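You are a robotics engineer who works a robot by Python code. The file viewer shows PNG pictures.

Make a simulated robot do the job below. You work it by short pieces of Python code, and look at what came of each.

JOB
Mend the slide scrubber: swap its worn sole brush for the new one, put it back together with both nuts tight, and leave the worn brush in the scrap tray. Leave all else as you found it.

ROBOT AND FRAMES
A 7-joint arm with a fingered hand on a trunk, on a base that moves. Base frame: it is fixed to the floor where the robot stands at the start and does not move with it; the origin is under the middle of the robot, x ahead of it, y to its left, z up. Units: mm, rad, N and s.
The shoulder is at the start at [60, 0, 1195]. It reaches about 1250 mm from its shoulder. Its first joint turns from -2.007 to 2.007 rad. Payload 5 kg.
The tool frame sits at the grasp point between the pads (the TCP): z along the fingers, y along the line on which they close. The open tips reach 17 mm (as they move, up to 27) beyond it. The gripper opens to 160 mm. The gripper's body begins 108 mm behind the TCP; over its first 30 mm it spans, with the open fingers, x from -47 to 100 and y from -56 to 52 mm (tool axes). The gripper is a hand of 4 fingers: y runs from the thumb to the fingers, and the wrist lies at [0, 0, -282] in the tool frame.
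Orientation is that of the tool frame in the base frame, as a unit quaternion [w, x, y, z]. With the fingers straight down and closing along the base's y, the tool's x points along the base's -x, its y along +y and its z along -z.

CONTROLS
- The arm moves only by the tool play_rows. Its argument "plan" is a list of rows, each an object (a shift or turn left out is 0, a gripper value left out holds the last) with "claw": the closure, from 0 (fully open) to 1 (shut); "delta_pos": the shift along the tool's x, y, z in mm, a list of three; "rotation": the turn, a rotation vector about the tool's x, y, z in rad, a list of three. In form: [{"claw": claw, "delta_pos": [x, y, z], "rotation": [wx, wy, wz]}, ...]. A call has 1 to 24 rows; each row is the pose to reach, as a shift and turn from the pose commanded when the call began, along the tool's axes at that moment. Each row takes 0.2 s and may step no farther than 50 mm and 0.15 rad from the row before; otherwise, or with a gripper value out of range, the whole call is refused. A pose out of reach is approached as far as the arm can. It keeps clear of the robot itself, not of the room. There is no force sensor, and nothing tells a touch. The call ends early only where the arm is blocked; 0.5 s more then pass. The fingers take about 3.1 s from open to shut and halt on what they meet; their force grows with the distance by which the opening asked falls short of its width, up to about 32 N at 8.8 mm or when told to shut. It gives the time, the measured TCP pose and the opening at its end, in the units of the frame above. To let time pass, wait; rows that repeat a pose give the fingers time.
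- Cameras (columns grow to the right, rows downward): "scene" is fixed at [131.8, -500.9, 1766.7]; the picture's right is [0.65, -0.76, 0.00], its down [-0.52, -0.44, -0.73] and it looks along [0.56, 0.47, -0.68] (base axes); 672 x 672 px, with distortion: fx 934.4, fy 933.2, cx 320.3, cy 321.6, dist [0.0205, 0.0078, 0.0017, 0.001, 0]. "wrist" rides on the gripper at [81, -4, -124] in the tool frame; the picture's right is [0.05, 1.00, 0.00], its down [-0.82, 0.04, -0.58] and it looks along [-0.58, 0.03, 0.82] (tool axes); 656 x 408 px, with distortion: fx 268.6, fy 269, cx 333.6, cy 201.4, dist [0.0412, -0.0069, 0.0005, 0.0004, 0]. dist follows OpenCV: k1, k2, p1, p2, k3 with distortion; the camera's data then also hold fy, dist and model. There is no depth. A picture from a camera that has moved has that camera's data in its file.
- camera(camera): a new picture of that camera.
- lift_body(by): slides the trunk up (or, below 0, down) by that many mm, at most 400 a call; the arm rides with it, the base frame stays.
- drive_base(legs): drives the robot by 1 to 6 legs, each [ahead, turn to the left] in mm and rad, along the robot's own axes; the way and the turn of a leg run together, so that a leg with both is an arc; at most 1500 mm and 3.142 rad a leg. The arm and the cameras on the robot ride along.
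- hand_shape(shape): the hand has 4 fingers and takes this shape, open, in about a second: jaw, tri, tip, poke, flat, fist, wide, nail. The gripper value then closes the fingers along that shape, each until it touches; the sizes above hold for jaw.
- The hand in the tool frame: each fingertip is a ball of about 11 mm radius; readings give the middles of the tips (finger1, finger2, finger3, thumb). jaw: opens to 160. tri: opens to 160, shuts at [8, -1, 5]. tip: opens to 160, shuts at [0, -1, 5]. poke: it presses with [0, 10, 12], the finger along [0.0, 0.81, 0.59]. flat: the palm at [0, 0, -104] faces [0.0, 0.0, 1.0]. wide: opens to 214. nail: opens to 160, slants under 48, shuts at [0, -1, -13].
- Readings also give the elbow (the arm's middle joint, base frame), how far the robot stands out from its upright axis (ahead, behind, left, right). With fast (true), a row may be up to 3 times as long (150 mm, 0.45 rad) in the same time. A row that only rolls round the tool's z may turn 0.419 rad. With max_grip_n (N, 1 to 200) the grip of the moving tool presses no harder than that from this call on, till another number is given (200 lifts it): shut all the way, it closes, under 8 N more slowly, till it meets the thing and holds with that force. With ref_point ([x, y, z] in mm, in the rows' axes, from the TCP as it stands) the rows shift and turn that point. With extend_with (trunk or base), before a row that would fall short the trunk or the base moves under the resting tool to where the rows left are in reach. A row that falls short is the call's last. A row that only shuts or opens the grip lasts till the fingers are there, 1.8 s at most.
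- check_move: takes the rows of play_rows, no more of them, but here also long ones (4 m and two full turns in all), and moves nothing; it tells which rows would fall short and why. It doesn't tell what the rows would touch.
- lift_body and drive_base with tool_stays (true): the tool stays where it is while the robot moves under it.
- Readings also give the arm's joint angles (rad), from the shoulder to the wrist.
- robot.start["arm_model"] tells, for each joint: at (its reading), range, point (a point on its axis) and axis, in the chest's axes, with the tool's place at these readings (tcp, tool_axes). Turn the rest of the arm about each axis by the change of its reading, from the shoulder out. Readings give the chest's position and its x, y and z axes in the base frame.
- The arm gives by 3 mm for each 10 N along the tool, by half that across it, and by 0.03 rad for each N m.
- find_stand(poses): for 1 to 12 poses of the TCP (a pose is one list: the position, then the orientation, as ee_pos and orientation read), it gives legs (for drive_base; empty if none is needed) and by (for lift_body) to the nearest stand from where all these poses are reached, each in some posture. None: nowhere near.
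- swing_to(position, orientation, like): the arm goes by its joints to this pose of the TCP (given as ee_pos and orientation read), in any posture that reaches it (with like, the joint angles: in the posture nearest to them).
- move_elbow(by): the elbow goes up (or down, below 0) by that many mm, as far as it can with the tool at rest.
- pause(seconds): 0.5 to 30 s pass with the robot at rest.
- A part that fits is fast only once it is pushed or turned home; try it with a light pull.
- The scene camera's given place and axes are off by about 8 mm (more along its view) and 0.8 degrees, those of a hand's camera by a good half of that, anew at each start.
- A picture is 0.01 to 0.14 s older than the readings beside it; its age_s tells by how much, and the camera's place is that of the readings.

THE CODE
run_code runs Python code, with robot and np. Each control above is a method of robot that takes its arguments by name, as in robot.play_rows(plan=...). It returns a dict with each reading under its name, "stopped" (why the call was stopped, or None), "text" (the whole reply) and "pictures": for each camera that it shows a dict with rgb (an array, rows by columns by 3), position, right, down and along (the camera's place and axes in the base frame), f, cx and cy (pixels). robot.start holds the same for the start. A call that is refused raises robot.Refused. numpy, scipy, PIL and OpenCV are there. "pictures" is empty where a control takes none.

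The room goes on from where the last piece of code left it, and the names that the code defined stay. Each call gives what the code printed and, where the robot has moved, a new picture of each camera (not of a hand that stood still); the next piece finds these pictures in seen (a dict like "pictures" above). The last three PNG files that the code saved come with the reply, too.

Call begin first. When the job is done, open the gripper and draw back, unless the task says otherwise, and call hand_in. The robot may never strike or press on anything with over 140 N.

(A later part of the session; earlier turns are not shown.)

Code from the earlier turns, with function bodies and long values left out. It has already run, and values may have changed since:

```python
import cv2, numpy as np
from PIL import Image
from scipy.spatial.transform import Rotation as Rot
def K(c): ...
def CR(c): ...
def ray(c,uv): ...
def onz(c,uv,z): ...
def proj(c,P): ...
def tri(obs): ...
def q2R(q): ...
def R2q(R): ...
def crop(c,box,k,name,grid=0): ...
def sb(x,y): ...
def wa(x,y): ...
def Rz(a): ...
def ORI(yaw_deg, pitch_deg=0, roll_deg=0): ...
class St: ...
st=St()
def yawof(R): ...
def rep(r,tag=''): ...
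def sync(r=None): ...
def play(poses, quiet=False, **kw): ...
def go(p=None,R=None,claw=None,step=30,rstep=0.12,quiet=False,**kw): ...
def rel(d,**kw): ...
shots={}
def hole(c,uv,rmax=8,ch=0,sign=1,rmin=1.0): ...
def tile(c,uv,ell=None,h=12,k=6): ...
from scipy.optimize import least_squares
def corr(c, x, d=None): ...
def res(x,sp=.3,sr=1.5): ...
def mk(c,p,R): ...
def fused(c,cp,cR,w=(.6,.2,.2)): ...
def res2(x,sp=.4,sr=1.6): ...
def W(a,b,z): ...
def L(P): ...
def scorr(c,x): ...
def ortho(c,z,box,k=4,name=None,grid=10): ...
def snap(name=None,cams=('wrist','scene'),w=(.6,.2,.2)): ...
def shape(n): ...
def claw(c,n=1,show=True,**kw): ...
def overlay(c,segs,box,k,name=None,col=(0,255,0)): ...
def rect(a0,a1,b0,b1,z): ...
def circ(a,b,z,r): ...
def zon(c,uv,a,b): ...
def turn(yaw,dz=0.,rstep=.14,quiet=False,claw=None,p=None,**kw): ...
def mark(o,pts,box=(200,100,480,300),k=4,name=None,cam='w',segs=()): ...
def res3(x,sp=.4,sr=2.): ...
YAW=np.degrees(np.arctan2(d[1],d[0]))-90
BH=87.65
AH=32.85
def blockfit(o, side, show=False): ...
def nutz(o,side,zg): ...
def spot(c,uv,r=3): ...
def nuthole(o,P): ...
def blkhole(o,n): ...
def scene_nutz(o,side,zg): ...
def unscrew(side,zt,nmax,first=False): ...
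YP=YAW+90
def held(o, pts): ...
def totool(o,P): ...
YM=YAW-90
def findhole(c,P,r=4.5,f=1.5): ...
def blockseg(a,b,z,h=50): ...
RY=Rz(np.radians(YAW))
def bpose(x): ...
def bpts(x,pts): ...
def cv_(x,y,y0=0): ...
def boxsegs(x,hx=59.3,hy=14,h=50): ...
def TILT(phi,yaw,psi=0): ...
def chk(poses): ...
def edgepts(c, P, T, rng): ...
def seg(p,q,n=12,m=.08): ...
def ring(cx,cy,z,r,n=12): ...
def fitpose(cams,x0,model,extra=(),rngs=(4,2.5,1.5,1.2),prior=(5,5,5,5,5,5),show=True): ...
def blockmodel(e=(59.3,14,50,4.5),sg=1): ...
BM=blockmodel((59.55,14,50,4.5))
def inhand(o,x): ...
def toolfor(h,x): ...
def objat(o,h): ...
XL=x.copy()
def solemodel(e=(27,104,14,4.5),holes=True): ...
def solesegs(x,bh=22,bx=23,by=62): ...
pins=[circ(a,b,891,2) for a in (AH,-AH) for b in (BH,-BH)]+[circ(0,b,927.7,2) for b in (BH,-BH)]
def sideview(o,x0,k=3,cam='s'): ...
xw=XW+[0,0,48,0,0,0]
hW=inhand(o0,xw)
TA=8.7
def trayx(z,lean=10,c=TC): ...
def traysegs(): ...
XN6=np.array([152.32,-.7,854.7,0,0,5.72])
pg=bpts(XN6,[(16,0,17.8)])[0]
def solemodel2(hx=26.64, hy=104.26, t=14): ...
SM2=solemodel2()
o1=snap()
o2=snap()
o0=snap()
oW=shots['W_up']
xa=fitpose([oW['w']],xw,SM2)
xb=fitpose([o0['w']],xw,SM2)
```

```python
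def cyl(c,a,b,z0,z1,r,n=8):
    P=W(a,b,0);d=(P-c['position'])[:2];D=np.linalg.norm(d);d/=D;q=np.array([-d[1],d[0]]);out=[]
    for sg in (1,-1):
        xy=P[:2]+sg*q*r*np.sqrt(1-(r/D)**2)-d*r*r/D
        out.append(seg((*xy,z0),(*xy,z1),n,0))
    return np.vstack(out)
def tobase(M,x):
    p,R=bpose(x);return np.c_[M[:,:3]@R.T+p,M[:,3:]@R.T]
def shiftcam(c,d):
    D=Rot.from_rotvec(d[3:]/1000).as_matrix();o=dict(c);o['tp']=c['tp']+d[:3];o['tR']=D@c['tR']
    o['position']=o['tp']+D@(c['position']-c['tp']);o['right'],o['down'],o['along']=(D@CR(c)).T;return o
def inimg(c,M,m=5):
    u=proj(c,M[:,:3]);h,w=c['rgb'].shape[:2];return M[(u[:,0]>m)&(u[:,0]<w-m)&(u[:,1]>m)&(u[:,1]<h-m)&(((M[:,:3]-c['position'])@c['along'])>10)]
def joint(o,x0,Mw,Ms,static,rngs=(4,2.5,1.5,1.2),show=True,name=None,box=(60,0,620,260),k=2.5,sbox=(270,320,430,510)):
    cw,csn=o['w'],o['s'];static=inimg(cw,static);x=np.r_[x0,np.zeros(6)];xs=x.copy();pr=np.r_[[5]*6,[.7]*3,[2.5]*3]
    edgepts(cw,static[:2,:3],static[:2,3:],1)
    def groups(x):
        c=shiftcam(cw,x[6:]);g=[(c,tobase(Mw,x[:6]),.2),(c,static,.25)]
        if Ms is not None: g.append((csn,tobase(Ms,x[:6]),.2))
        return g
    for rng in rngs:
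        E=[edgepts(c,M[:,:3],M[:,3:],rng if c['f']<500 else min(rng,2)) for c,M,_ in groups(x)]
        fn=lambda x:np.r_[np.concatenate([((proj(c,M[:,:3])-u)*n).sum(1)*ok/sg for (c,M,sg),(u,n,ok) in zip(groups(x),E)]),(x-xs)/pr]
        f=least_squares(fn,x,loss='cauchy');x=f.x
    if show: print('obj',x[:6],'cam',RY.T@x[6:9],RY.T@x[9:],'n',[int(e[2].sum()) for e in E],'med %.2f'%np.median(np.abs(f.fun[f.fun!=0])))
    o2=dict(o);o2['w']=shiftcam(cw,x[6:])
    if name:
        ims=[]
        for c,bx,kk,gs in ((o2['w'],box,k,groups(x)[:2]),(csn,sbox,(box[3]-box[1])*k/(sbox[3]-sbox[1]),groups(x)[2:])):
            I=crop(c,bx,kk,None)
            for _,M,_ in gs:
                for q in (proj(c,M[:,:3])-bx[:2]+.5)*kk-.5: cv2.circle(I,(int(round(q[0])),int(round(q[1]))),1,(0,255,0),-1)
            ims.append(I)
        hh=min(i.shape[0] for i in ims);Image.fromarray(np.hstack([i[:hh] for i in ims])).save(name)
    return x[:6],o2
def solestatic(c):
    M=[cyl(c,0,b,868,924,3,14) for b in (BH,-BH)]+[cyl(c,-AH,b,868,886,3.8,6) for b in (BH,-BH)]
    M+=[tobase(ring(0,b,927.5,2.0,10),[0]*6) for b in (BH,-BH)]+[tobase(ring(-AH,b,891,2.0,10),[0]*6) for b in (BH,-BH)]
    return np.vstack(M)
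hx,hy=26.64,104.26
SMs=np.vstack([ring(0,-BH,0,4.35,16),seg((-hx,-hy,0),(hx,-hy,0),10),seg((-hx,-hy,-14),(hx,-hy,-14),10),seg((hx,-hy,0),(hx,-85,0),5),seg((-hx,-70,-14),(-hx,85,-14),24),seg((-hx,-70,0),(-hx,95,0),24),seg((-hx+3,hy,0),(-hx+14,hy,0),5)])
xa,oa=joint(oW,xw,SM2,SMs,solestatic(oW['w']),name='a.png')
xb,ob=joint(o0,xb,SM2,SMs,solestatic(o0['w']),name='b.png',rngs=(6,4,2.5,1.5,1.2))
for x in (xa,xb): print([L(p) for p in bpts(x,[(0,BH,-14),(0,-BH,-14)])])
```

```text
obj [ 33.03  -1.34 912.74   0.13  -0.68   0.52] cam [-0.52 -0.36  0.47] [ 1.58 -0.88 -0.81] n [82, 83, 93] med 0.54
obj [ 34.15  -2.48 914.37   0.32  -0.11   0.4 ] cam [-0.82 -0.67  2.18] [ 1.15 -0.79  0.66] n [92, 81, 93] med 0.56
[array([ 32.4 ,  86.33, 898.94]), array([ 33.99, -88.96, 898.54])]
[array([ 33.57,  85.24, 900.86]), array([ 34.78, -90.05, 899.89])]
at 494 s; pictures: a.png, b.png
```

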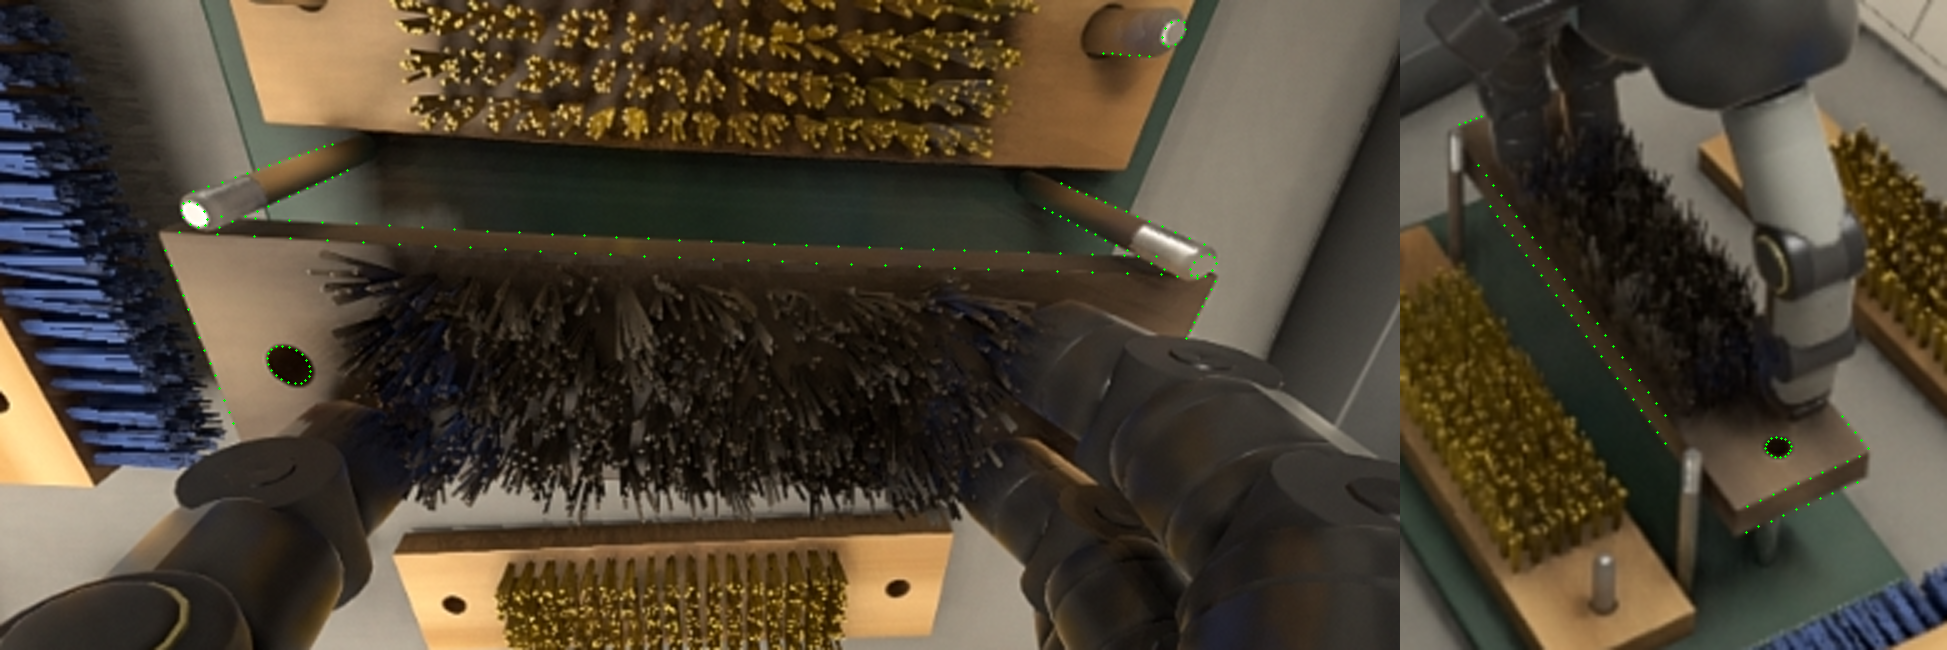

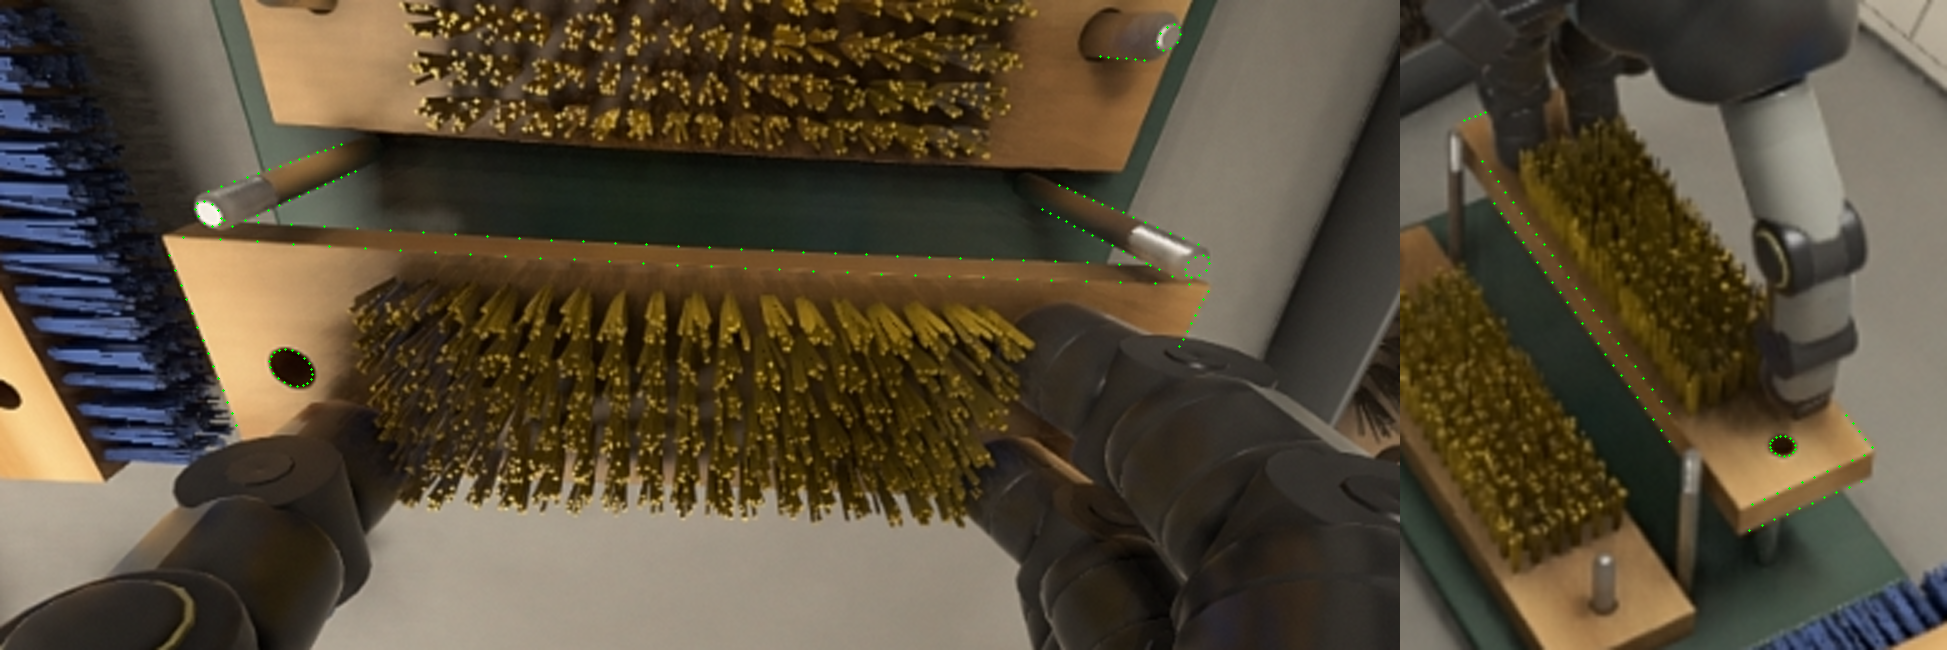

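```python
def correct(x,xd,g=1.,gr=(1,1,1),**kw):
    p,R=bpose(x);pd,Rd=bpose(xd)
    rv=RY.T@Rot.from_matrix(Rd@R.T).as_rotvec()*np.array(gr);D=Rot.from_rotvec(RY@rv).as_matrix()
    return go(p+g*(pd-p)+D@(st.p-p),D@st.R,**kw)
xd=np.array([AH,0,909,0,0,0])
for it in range(2):
    correct(xb,xd,gr=(.7,.5,1),step=2,quiet=True);o0=snap()
    xb,ob=joint(o0,xd,SM2,SMs,solestatic(o0['w']),name='a.png',rngs=(6,4,2.5,1.5,1.2))
    print([L(p) for p in bpts(xb,[(0,BH,-14),(0,-BH,-14)])])
```

```text
obj [ 32.45  -0.18 906.9    0.3    0.26  -0.13] cam [-0.89 -0.8   1.22] [ 0.96  0.18 -1.36] n [85, 91, 92] med 0.79
[array([ 32.59,  87.54, 893.37]), array([ 32.18, -87.75, 892.43])]
obj [ 32.79   0.89 909.    -0.13   0.53  -0.15] cam [-0.79 -0.47  0.59] [-0.1   2.54 -2.05] n [86, 79, 90] med 0.74
[array([ 32.88,  88.5 , 894.79]), array([ 32.44, -86.8 , 895.2 ])]
at 496 s; pictures: scene, wrist, a.png
```

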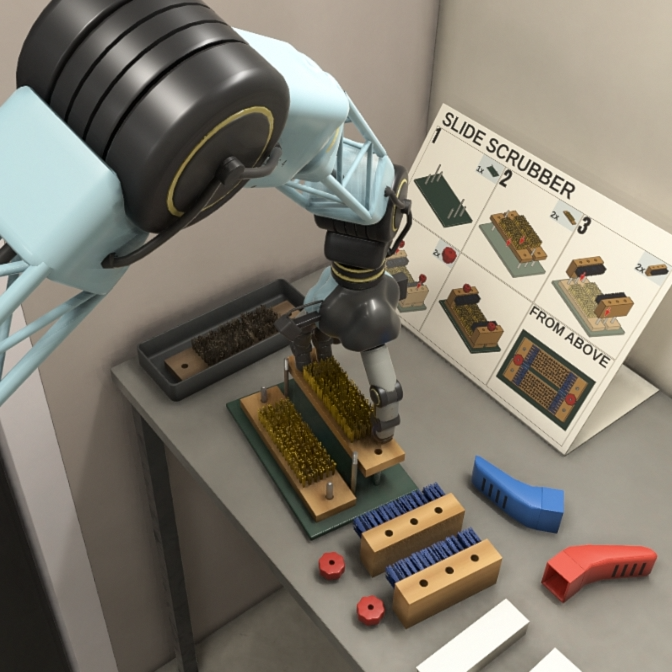

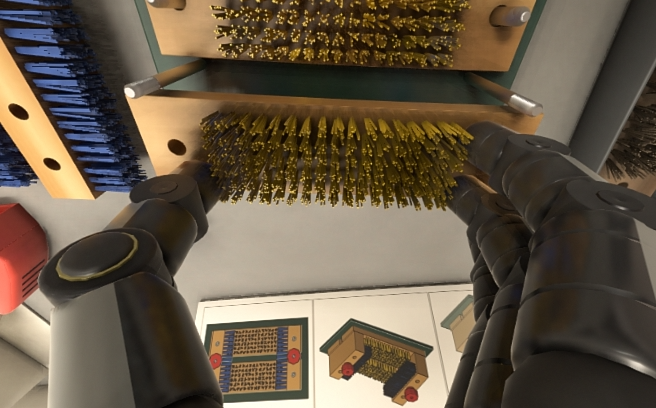

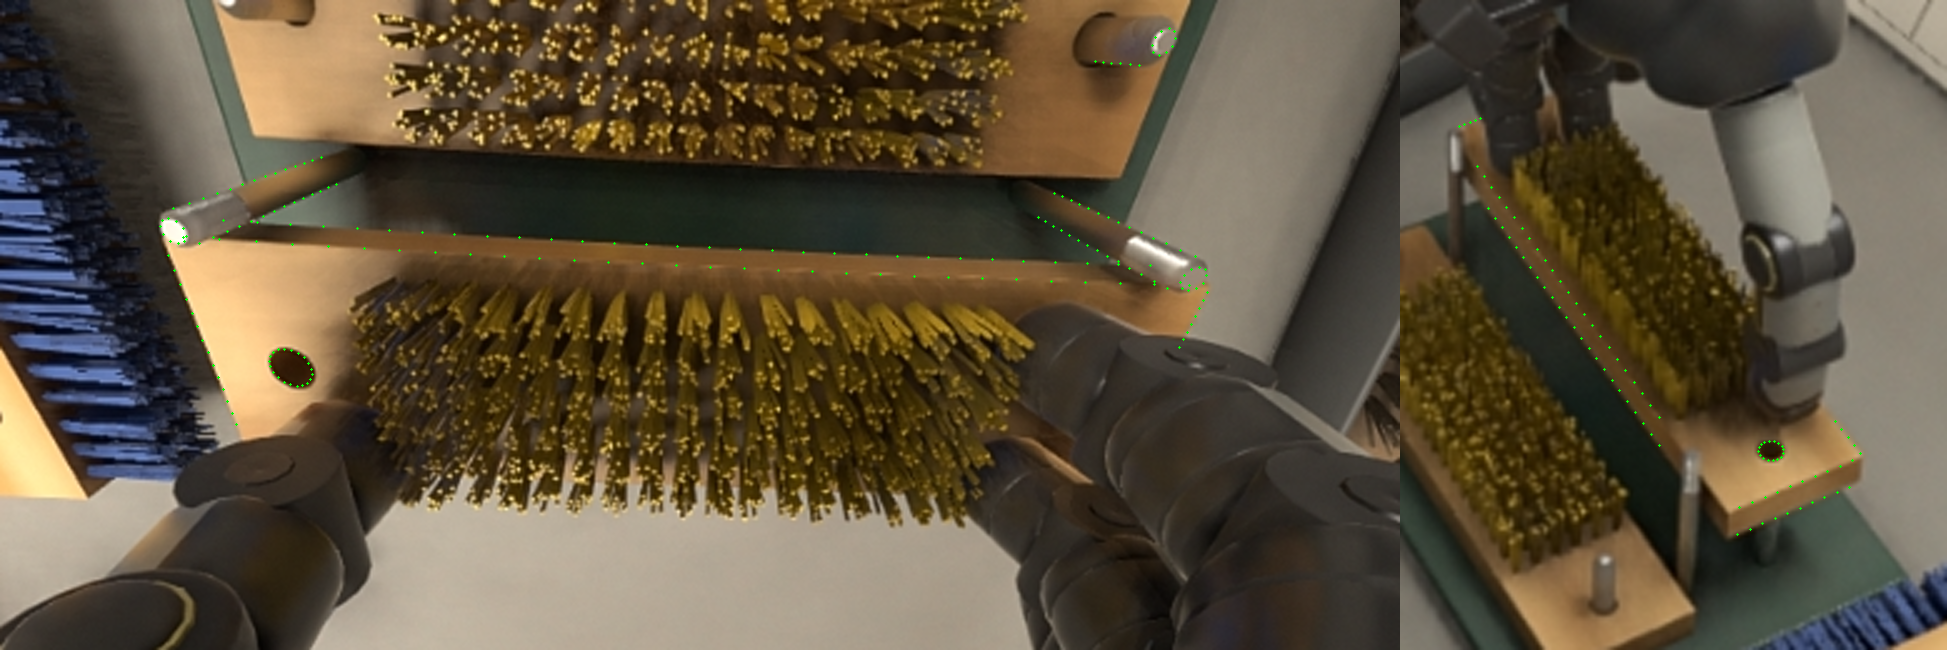

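```python
go(st.p+RY@np.array([.2,-.7,-1]),quiet=True)
rel([0,0,-11],step=1);o0=snap()
xb,ob=joint(o0,xd-[0,0,12,0,0,0],SM2,SMs,solestatic(o0['w']),name='a.png',rngs=(6,4,2.5,1.5,1.2))
print([L(p) for p in bpts(xb,[(0,BH,-14),(0,-BH,-14)])])
```

```text
t 498.8 p [775.8 -27.4 915.4] err [-0.45  0.92  0.17] rerr(mrad) [ 4.8  5.  -6.3] yaw -22.3 w 125.2 
obj [ 33.16   0.26 898.3   -0.16  -0.06   0.01] cam [-0.59 -0.38  1.51] [-1.03  3.66 -0.81] n [81, 85, 86] med 0.55
[array([ 33.15,  87.87, 884.06]), array([ 33.2 , -87.43, 884.53])]
at 499 s; pictures: scene, wrist, a.png
```

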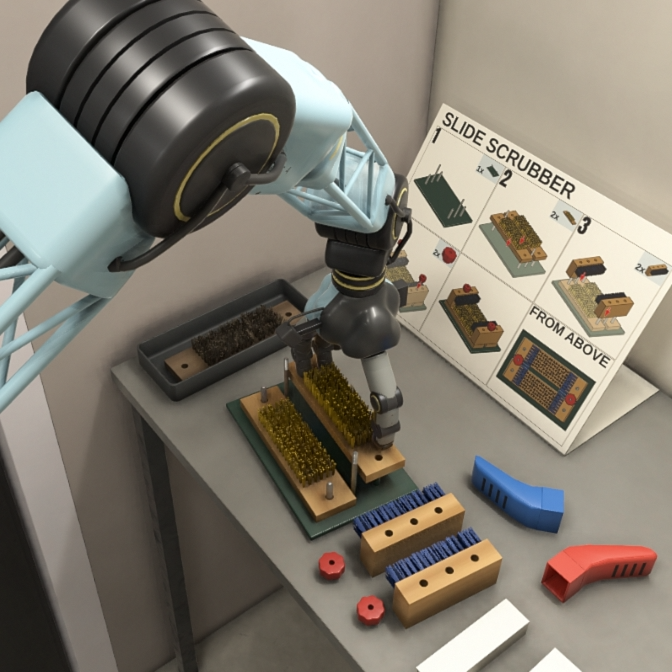

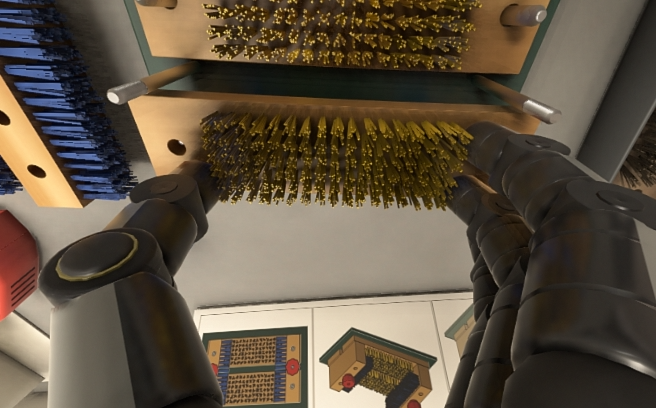

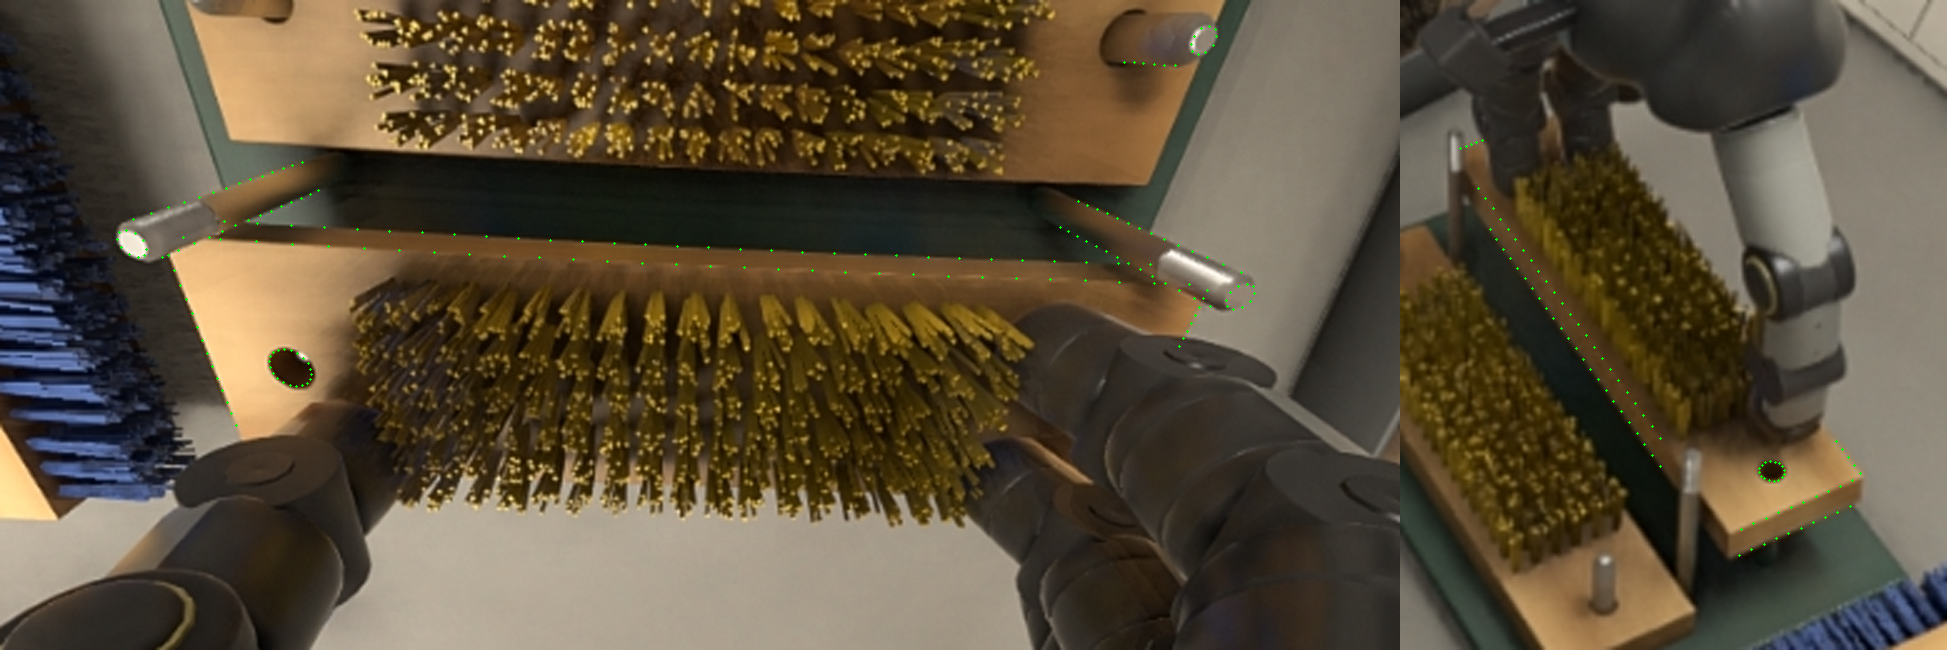

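```python
rel([0,0,-16],step=1.5,quiet=True);o0=snap()
xb,ob=joint(o0,xb-[0,0,16,0,0,0],SM2,SMs,solestatic(o0['w']),rngs=(6,4,2.5,1.5,1.2))
assert abs(xb[2]-882.3)<2 and abs(xb[3])<1
rel([0,0,-(xb[2]-864.5)-1.5],step=1.5);o0=snap()
xb,ob=joint(o0,[AH,0,864.6,0,0,0],SM2,SMs,solestatic(o0['w']),name='a.png',rngs=(6,4,2.5,1.5,1.2),sbox=(270,335,430,525))
```

```text
obj [ 32.07  -0.08 881.99  -0.09  -0.69   0.03] cam [-1.18 -0.67  1.27] [-1.97  4.71 -1.7 ] n [84, 85, 88] med 0.64
 t 504.3 p [775.2 -28.1 882.7] err [-1.05  0.22  2.46] rerr(mrad) [ 5.6 -1.2 -4.3] yaw -22.1 w 125.1 
obj [ 32.5    0.11 865.98   0.65  -0.82   0.39] cam [-0.6  -0.97  1.16] [-0.56  4.49  0.87] n [78, 64, 79] med 0.57
at 504 s; pictures: scene, wrist, a.png
```

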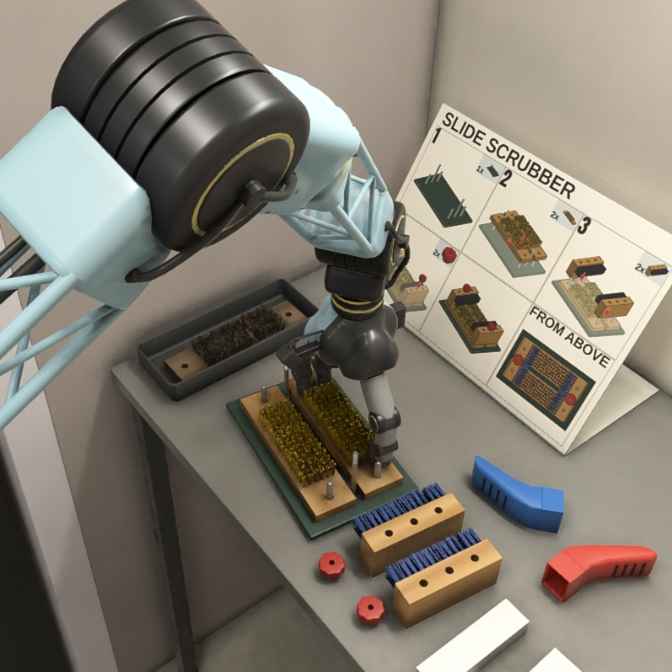

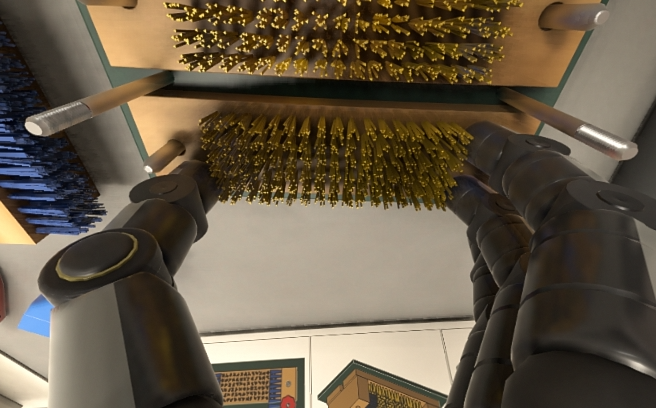

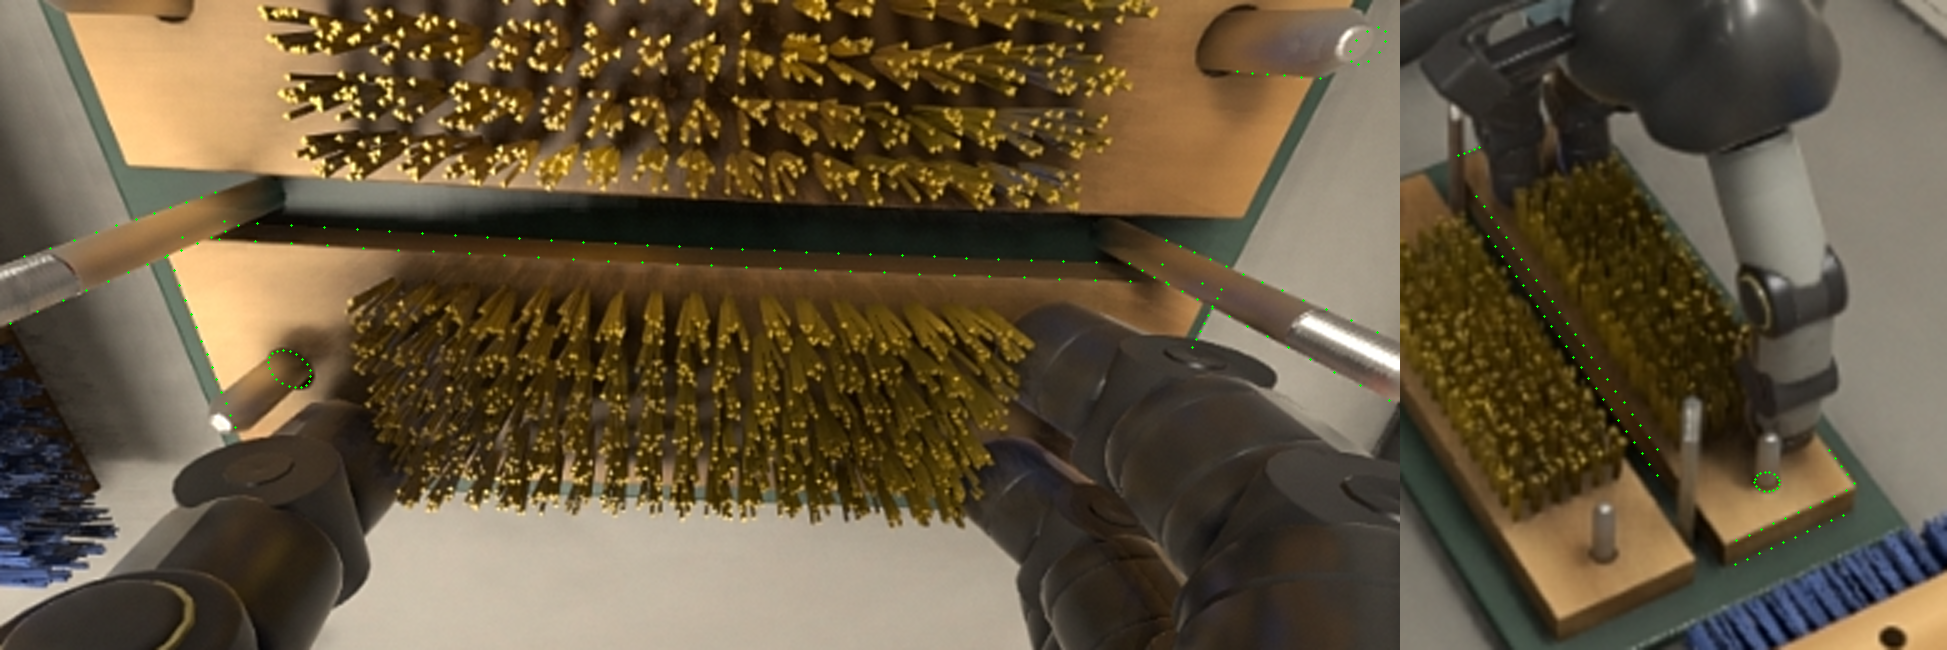

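```python
rel([0,0,-1.5],step=1,quiet=True)
claw(.185,3)
rel([0,0,35],step=3,quiet=True)
go(W(45,0,985),quiet=True)
shape('tip');claw(.1,2,max_grip_n=200)
turn(YP,p=W(30,-50,975),quiet=True);o0=snap('n1')
turn(YM,p=W(30,50,975),quiet=True);o1=snap('n3')
cams=[o0['w'],o1['w'],o1['s']]
fitpose(cams,[33,0,864.5,0,0,0],solemodel((26.64,104.26,14,4.35),False));fitpose(cams,[-33,0,864.5,0,0,0],solemodel((26.64,104.26,14,4.35),False))
Image.fromarray(np.hstack([crop(c,(290,430,430,550),6,None) for c in (shots['BL_up']['s'],o1['s'])])).save('a.png')
Image.fromarray(np.hstack([crop(c,(215,345,355,440),6,None) for c in (shots['s4']['s'],o0['s'])])).save('b.png')
```

```text
claw 0.185 t 506.0 w 130.7 [[29.7, 71.9, 6.9], [0.3, 72.9, 6.0], [-29.7, 95.3, 4.8], [-0.2, -77.9, 4.9]]
tip 159.4 [[29.8, 121.0, -11.0], [-0.3, 90.7, 7.1], [-30.4, 125.1, -15.1], [0.1, -91.3, 5.1]]
claw 0.100 t 511.9 w 143.4 [[29.8, 125.3, -14.7], [0.5, 81.5, 7.3], [-30.4, 125.1, -15.1], [0.0, -84.3, 4.3]]
pose [ 33.13   0.82 864.22   0.06  -0.46  -0.09] n 141 / 156 med 0.183
pose [-32.83  -0.09 864.21   0.06   0.09  -0.09] n 142 / 156 med 0.183
at 520 s; pictures: scene, wrist, a.png, b.png
```

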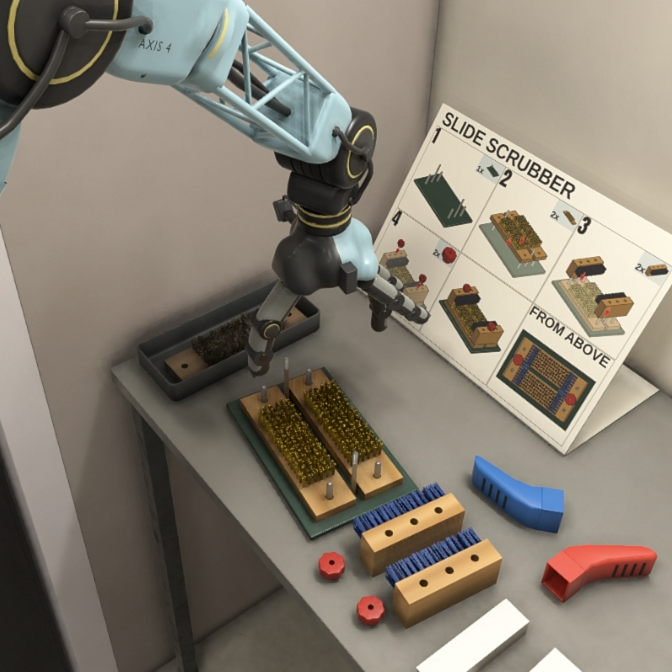

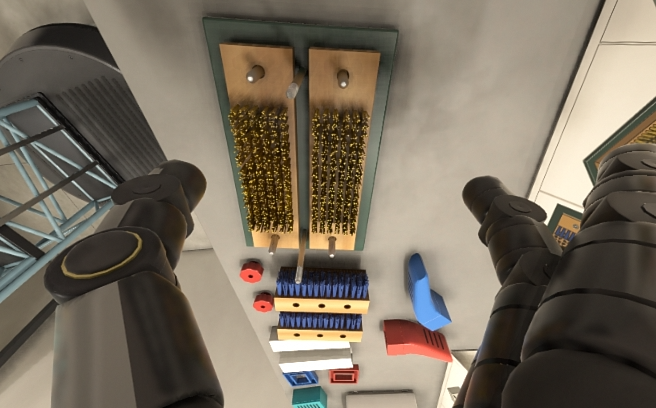

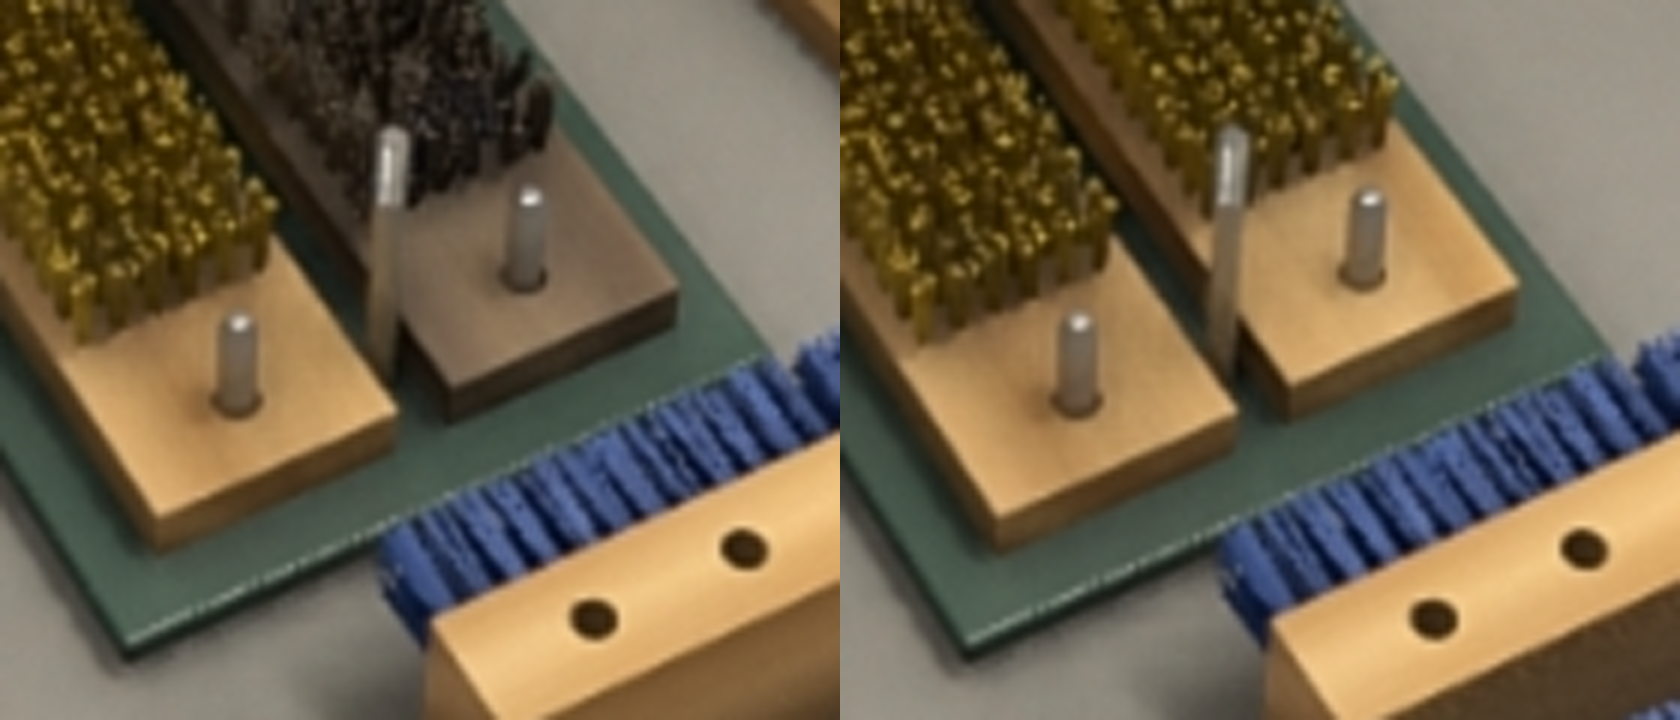

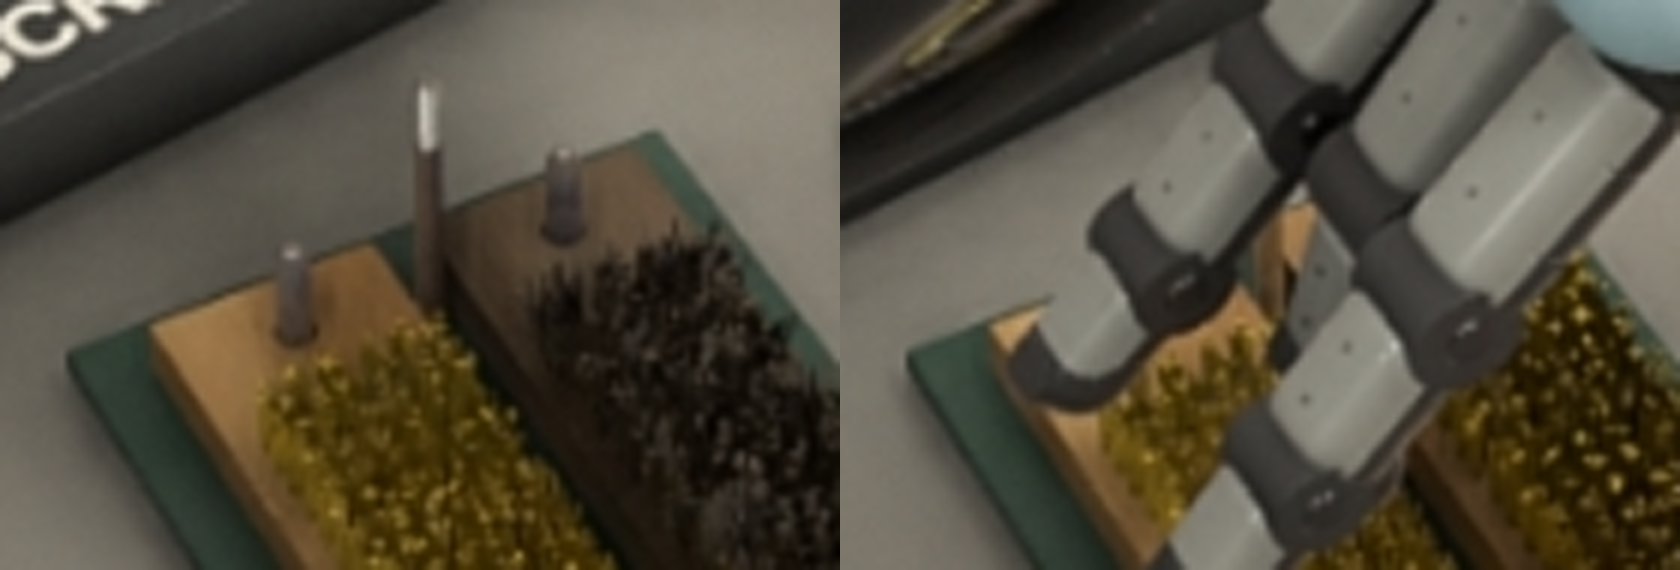

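```python
go(W(24,0,1000),quiet=True)
turn(YP,p=W(23.75,-250.2,1000),quiet=True)
go(W(23.75,-250.2,915),quiet=True)
go(W(23.75,-250.2,883.2),step=5);o0=snap()
x=fitpose([o0['w']],XL,BM)
claw(.22,1);claw(1.,5,max_grip_n=25);o1=snap();x=fitpose([o1['w']],x,BM)
rel([0,0,10],step=2.5,quiet=True);rel([0,0,110],step=15);o2=snap()
x=fitpose([o2['w']],x+[0,0,120,0,0,0],BM);hL=inhand(o2,x);print(hL[0])
mark(o2,[],(140,80,530,250),3,'a.png',segs=boxsegs(x))
```

```text
t 529.2 p [ 659.  -253.5  884.1] err [-1.44  0.23  0.9 ] rerr(mrad) [ 2.8 -0.5 -3.9] yaw 68.1 w 143.9 
pose [  23.7  -250.05  890.04    0.09   -0.06    0.15] n 117 / 124 med 0.099
claw 0.220 t 530.9 w 122.5 [[29.8, 125.3, -14.7], [0.2, 72.0, 5.8], [-29.6, 121.7, -13.7], [-0.2, -74.4, 3.7]]
claw 1.000 t 532.6 w 111.9 [[29.3, 99.3, 2.8], [0.1, 66.1, 6.1], [-30.2, 103.8, 0.6], [0.3, -70.0, 4.4]]
pose [  24.35 -249.89  890.12    0.13    0.04    0.1 ] n 117 / 124 med 0.094
 t 535.8 p [ 660.5 -254.3 1004.2] err [ 0.06 -0.57  1.  ] rerr(mrad) [ 2.8 -0.5 -3.9] yaw 68.1 w 119.1 
pose [  24.9  -249.67 1010.5    -1.     -0.55    0.11] n 119 / 124 med 0.095
[-0.64 -1.03 -7.23]
at 536 s; pictures: scene, wrist, a.png
```

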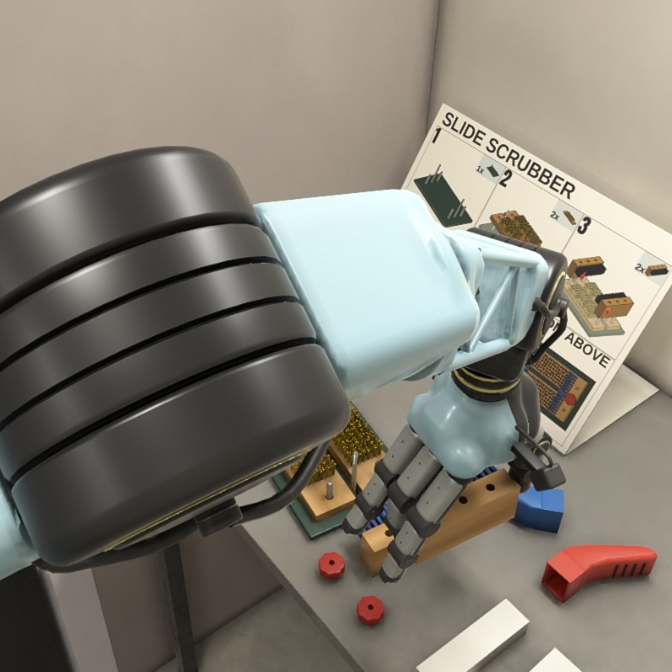

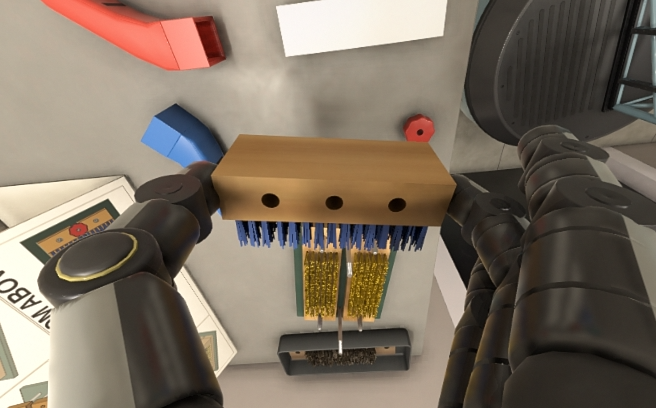

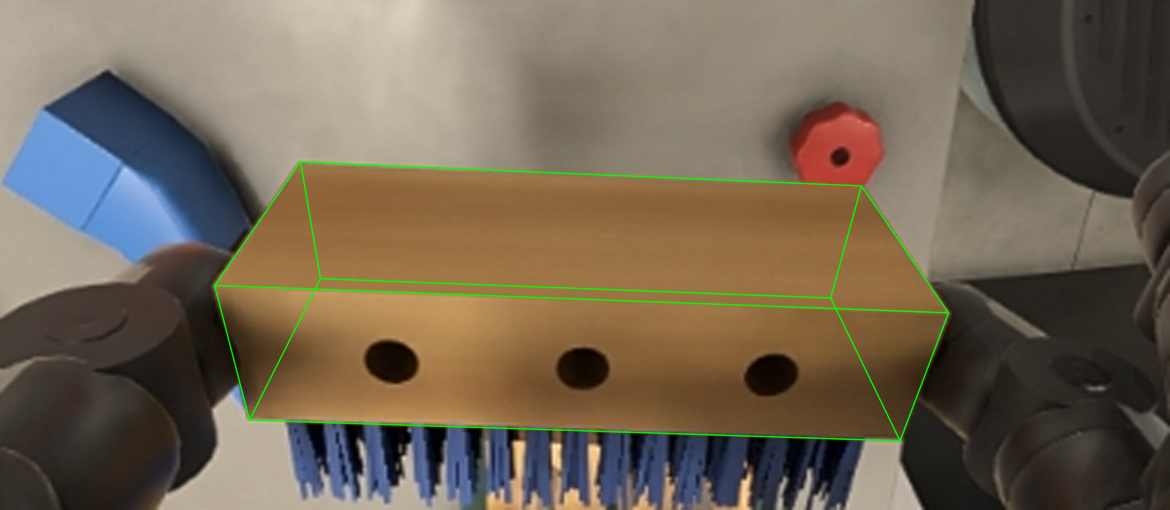

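```python
hL2=(hL[0],hL[1]@Rz(np.pi))
BML=blockmodel((59.55,14,50,4.5),-1)
turn(YM,p=W(0,BH,1005),rstep=.12,quiet=True)
go(*toolfor(hL2,[0,BH,990,0,0,0]),step=8,quiet=True)
go(*toolfor(hL2,[0,BH,982,0,0,0]),step=2);o0=snap()
def blockstatic(c,sg,ztop=886):
    b=sg*BH
    M=[cyl(c,a,b,868,ztop,3.8,8) for a in (AH,-AH)]+[cyl(c,0,b,860,ztop+4,3,8)]
    if ztop>=886: M+=[tobase(ring(a,b,891,2.0,10),[0]*6) for a in (AH,-AH)]
    for xs_ in ([33.13,.6,864.3,0,0,-.09],[-32.83,-.09,864.3,0,0,-.09]):
        M.append(tobase(np.vstack([seg((-hx,sg*hy,0),(hx,sg*hy,0),10),seg((hx,sg*hy,0),(hx,sg*88,0),5),seg((-hx,sg*hy,0),(-hx,sg*88,0),5)]),xs_))
    return np.vstack(M)
BsL=np.vstack([ring(a,0,0,4.5,12) for a in (AH,0)]+[seg((-59.55,-14,-50),(-59.55,14,-50),8),seg((-59.55,-14,-48),(-59.55,-14,-30),5),seg((-59.55,14,-48),(-59.55,14,-30),5)])
xd=np.array([0,BH,982,0,0,0.])
xb,ob=joint(o0,xd,BML,None,blockstatic(o0['w'],1),name='a.png',box=(160,50,520,250),k=4,sbox=(215,270,365,420))
print([L(p) for p in bpts(xb,[(a,0,-50) for a in (AH,0,-AH)])])
mark(ob,[],(215,270,365,420),7,'b.png',cam='s',segs=boxsegs(xb,59.55))
```

```text
t 544.3 p [763.7  68.8 975.2] err [-0.44 -0.34  0.43] rerr(mrad) [3.7 2.6 3.5] yaw -111.6 w 118.7 
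obj [ -1.38  89.51 982.03  -0.82  -0.54   0.35] cam [-0.87  1.92  0.09] [-22.05 -10.23   5.22] n [121, 98] med 0.49
[array([ 31.94,  88.99, 932.34]), array([ -0.91,  88.8 , 932.03]), array([-33.75,  88.6 , 931.72])]
at 544 s; pictures: scene, wrist, b.png
```

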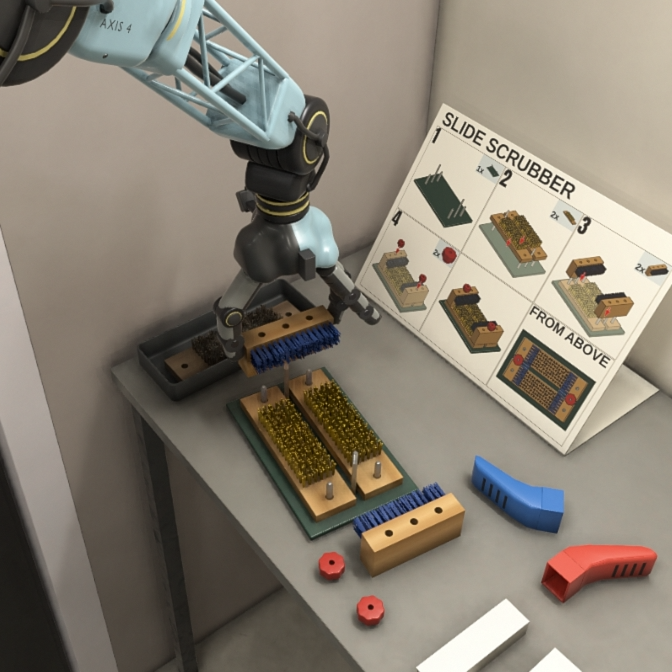

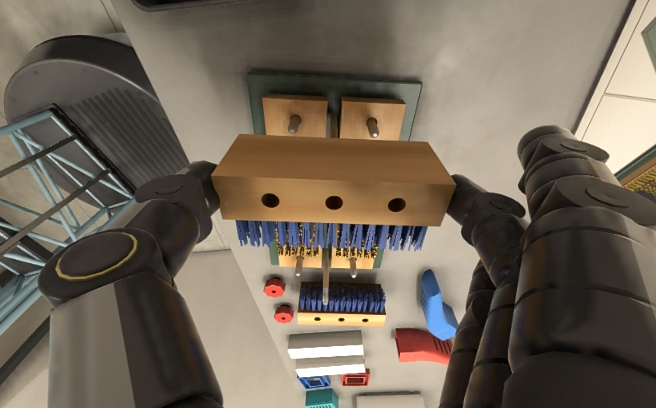

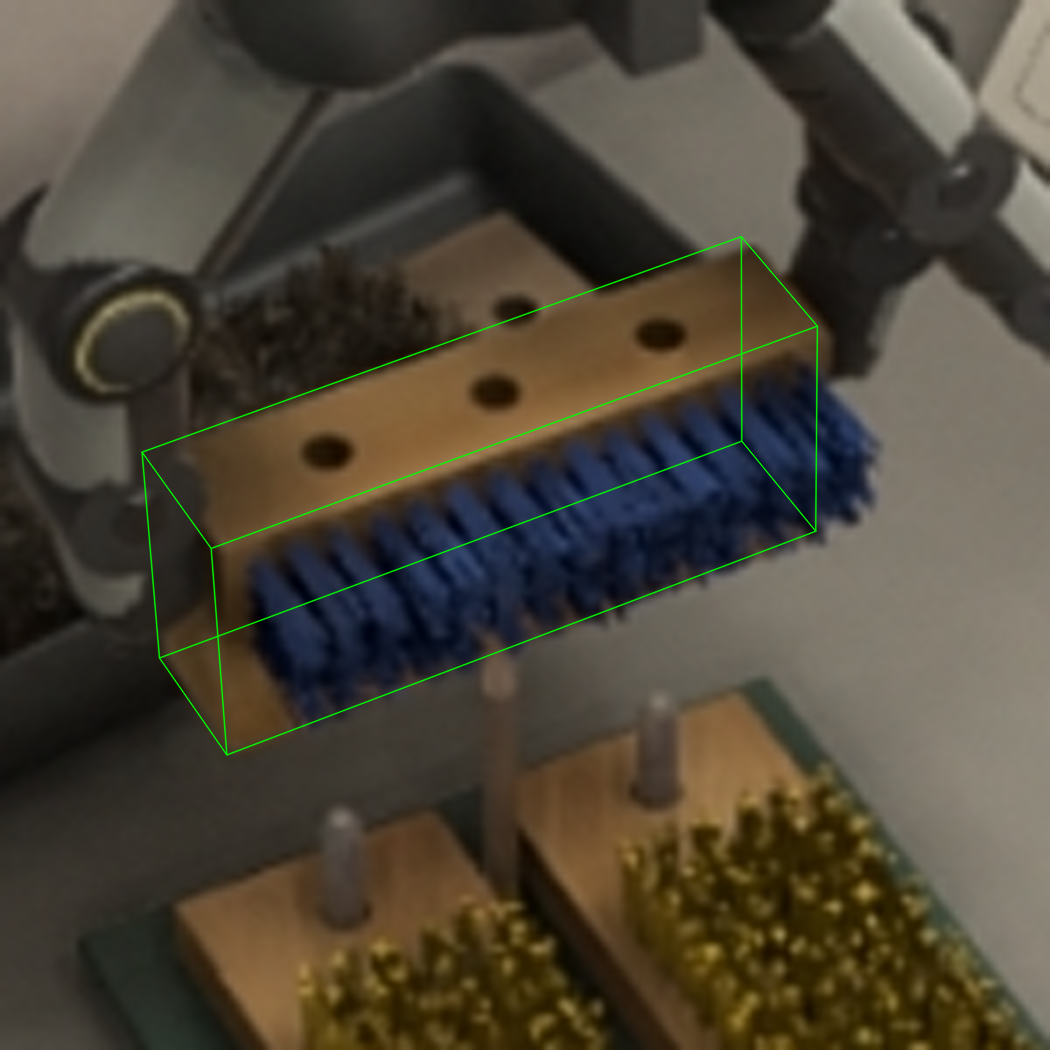

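```python
def rob(r): return np.sign(r)*np.sqrt(np.log1p(r*r))
def joint(o,x0,Mw,Ms,static,rngs=(4,2.5,1.5,1.2),show=True,name=None,box=(160,50,520,320),k=3.5,sbox=(215,270,365,420),pr=(5,)*6):
    cw,csn=o['w'],o['s'];static=inimg(cw,static);x=np.r_[x0,np.zeros(6)];xs=x.copy();pr=np.r_[pr,[.6]*3,[2.]*3]
    edgepts(cw,static[:2,:3],static[:2,3:],1)
    def groups(x):
        c=shiftcam(cw,x[6:]);g=[(c,tobase(Mw,x[:6]),.3),(c,static,.4)]
        if Ms is not None: g.append((csn,tobase(Ms,x[:6]),.25))
        return g
    for rng in rngs:
        E=[edgepts(c,M[:,:3],M[:,3:],rng if c['f']<500 else min(rng,2)) for c,M,_ in groups(x)]
        fn=lambda x:np.r_[rob(np.concatenate([((proj(c,M[:,:3])-u)*n).sum(1)*ok/sg for (c,M,sg),(u,n,ok) in zip(groups(x),E)])),(x-xs)/pr]
        f=least_squares(fn,x);x=f.x
    if show: print('obj',x[:6],'cam',RY.T@x[6:9],RY.T@x[9:],'n',[int(e[2].sum()) for e in E],'med %.2f'%np.median(np.abs(f.fun[f.fun!=0])))
    o2=dict(o);o2['w']=shiftcam(cw,x[6:])
    if name:
        ims=[]
        for c,bx,kk,gs in ((o2['w'],box,k,groups(x)[:2]),(csn,sbox,5,groups(x)[2:])):
            I=crop(c,bx,kk,None)
            for _,M,_ in gs:
                for q in (proj(c,M[:,:3])-bx[:2]+.5)*kk-.5: cv2.circle(I,(int(round(q[0])),int(round(q[1]))),1,(0,255,0),-1)
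            ims.append(I)
        hh=max(i.shape[0] for i in ims);Image.fromarray(np.hstack([np.pad(i,((0,hh-i.shape[0]),(0,0),(0,0))) for i in ims])).save(name)
    return x[:6],o2
def farstatic(c,sg): return np.vstack([cyl(c,a,-sg*BH,874,887,3.8,6) for a in (AH,-AH)]+[cyl(c,0,-sg*BH,895,924,3,10)])
BsL=np.vstack([ring(a,0,0,4.5,14) for a in (AH,0,-AH)]+[seg((-59.55,-14,-50),(-59.55,14,-50),10),seg((-50,-14,0),(55,-14,0),16),seg((-45,14,0),(10,14,0),10),seg((-59.55,-14,-50),(-48,-14,-50),4)])
stL=lambda o,zt=886:np.vstack([blockstatic(o['w'],1,zt),farstatic(o['w'],1)])
xb,ob=joint(o0,xd,BML,BsL,stL(o0),name='a.png',box=(190,50,490,320),k=3)
print([L(p) for p in bpts(xb,[(a,0,-50) for a in (AH,0,-AH)])])
```

```text
obj [ -0.17  87.15 982.12   0.47   0.1    0.17] cam [ 0.24 -0.25  0.21] [-0.58  0.    2.65] n [121, 140, 82] med 0.37
[array([ 32.59,  87.65, 932.06]), array([ -0.26,  87.56, 932.12]), array([-33.11,  87.46, 932.17])]
at 544 s; pictures: a.png
```

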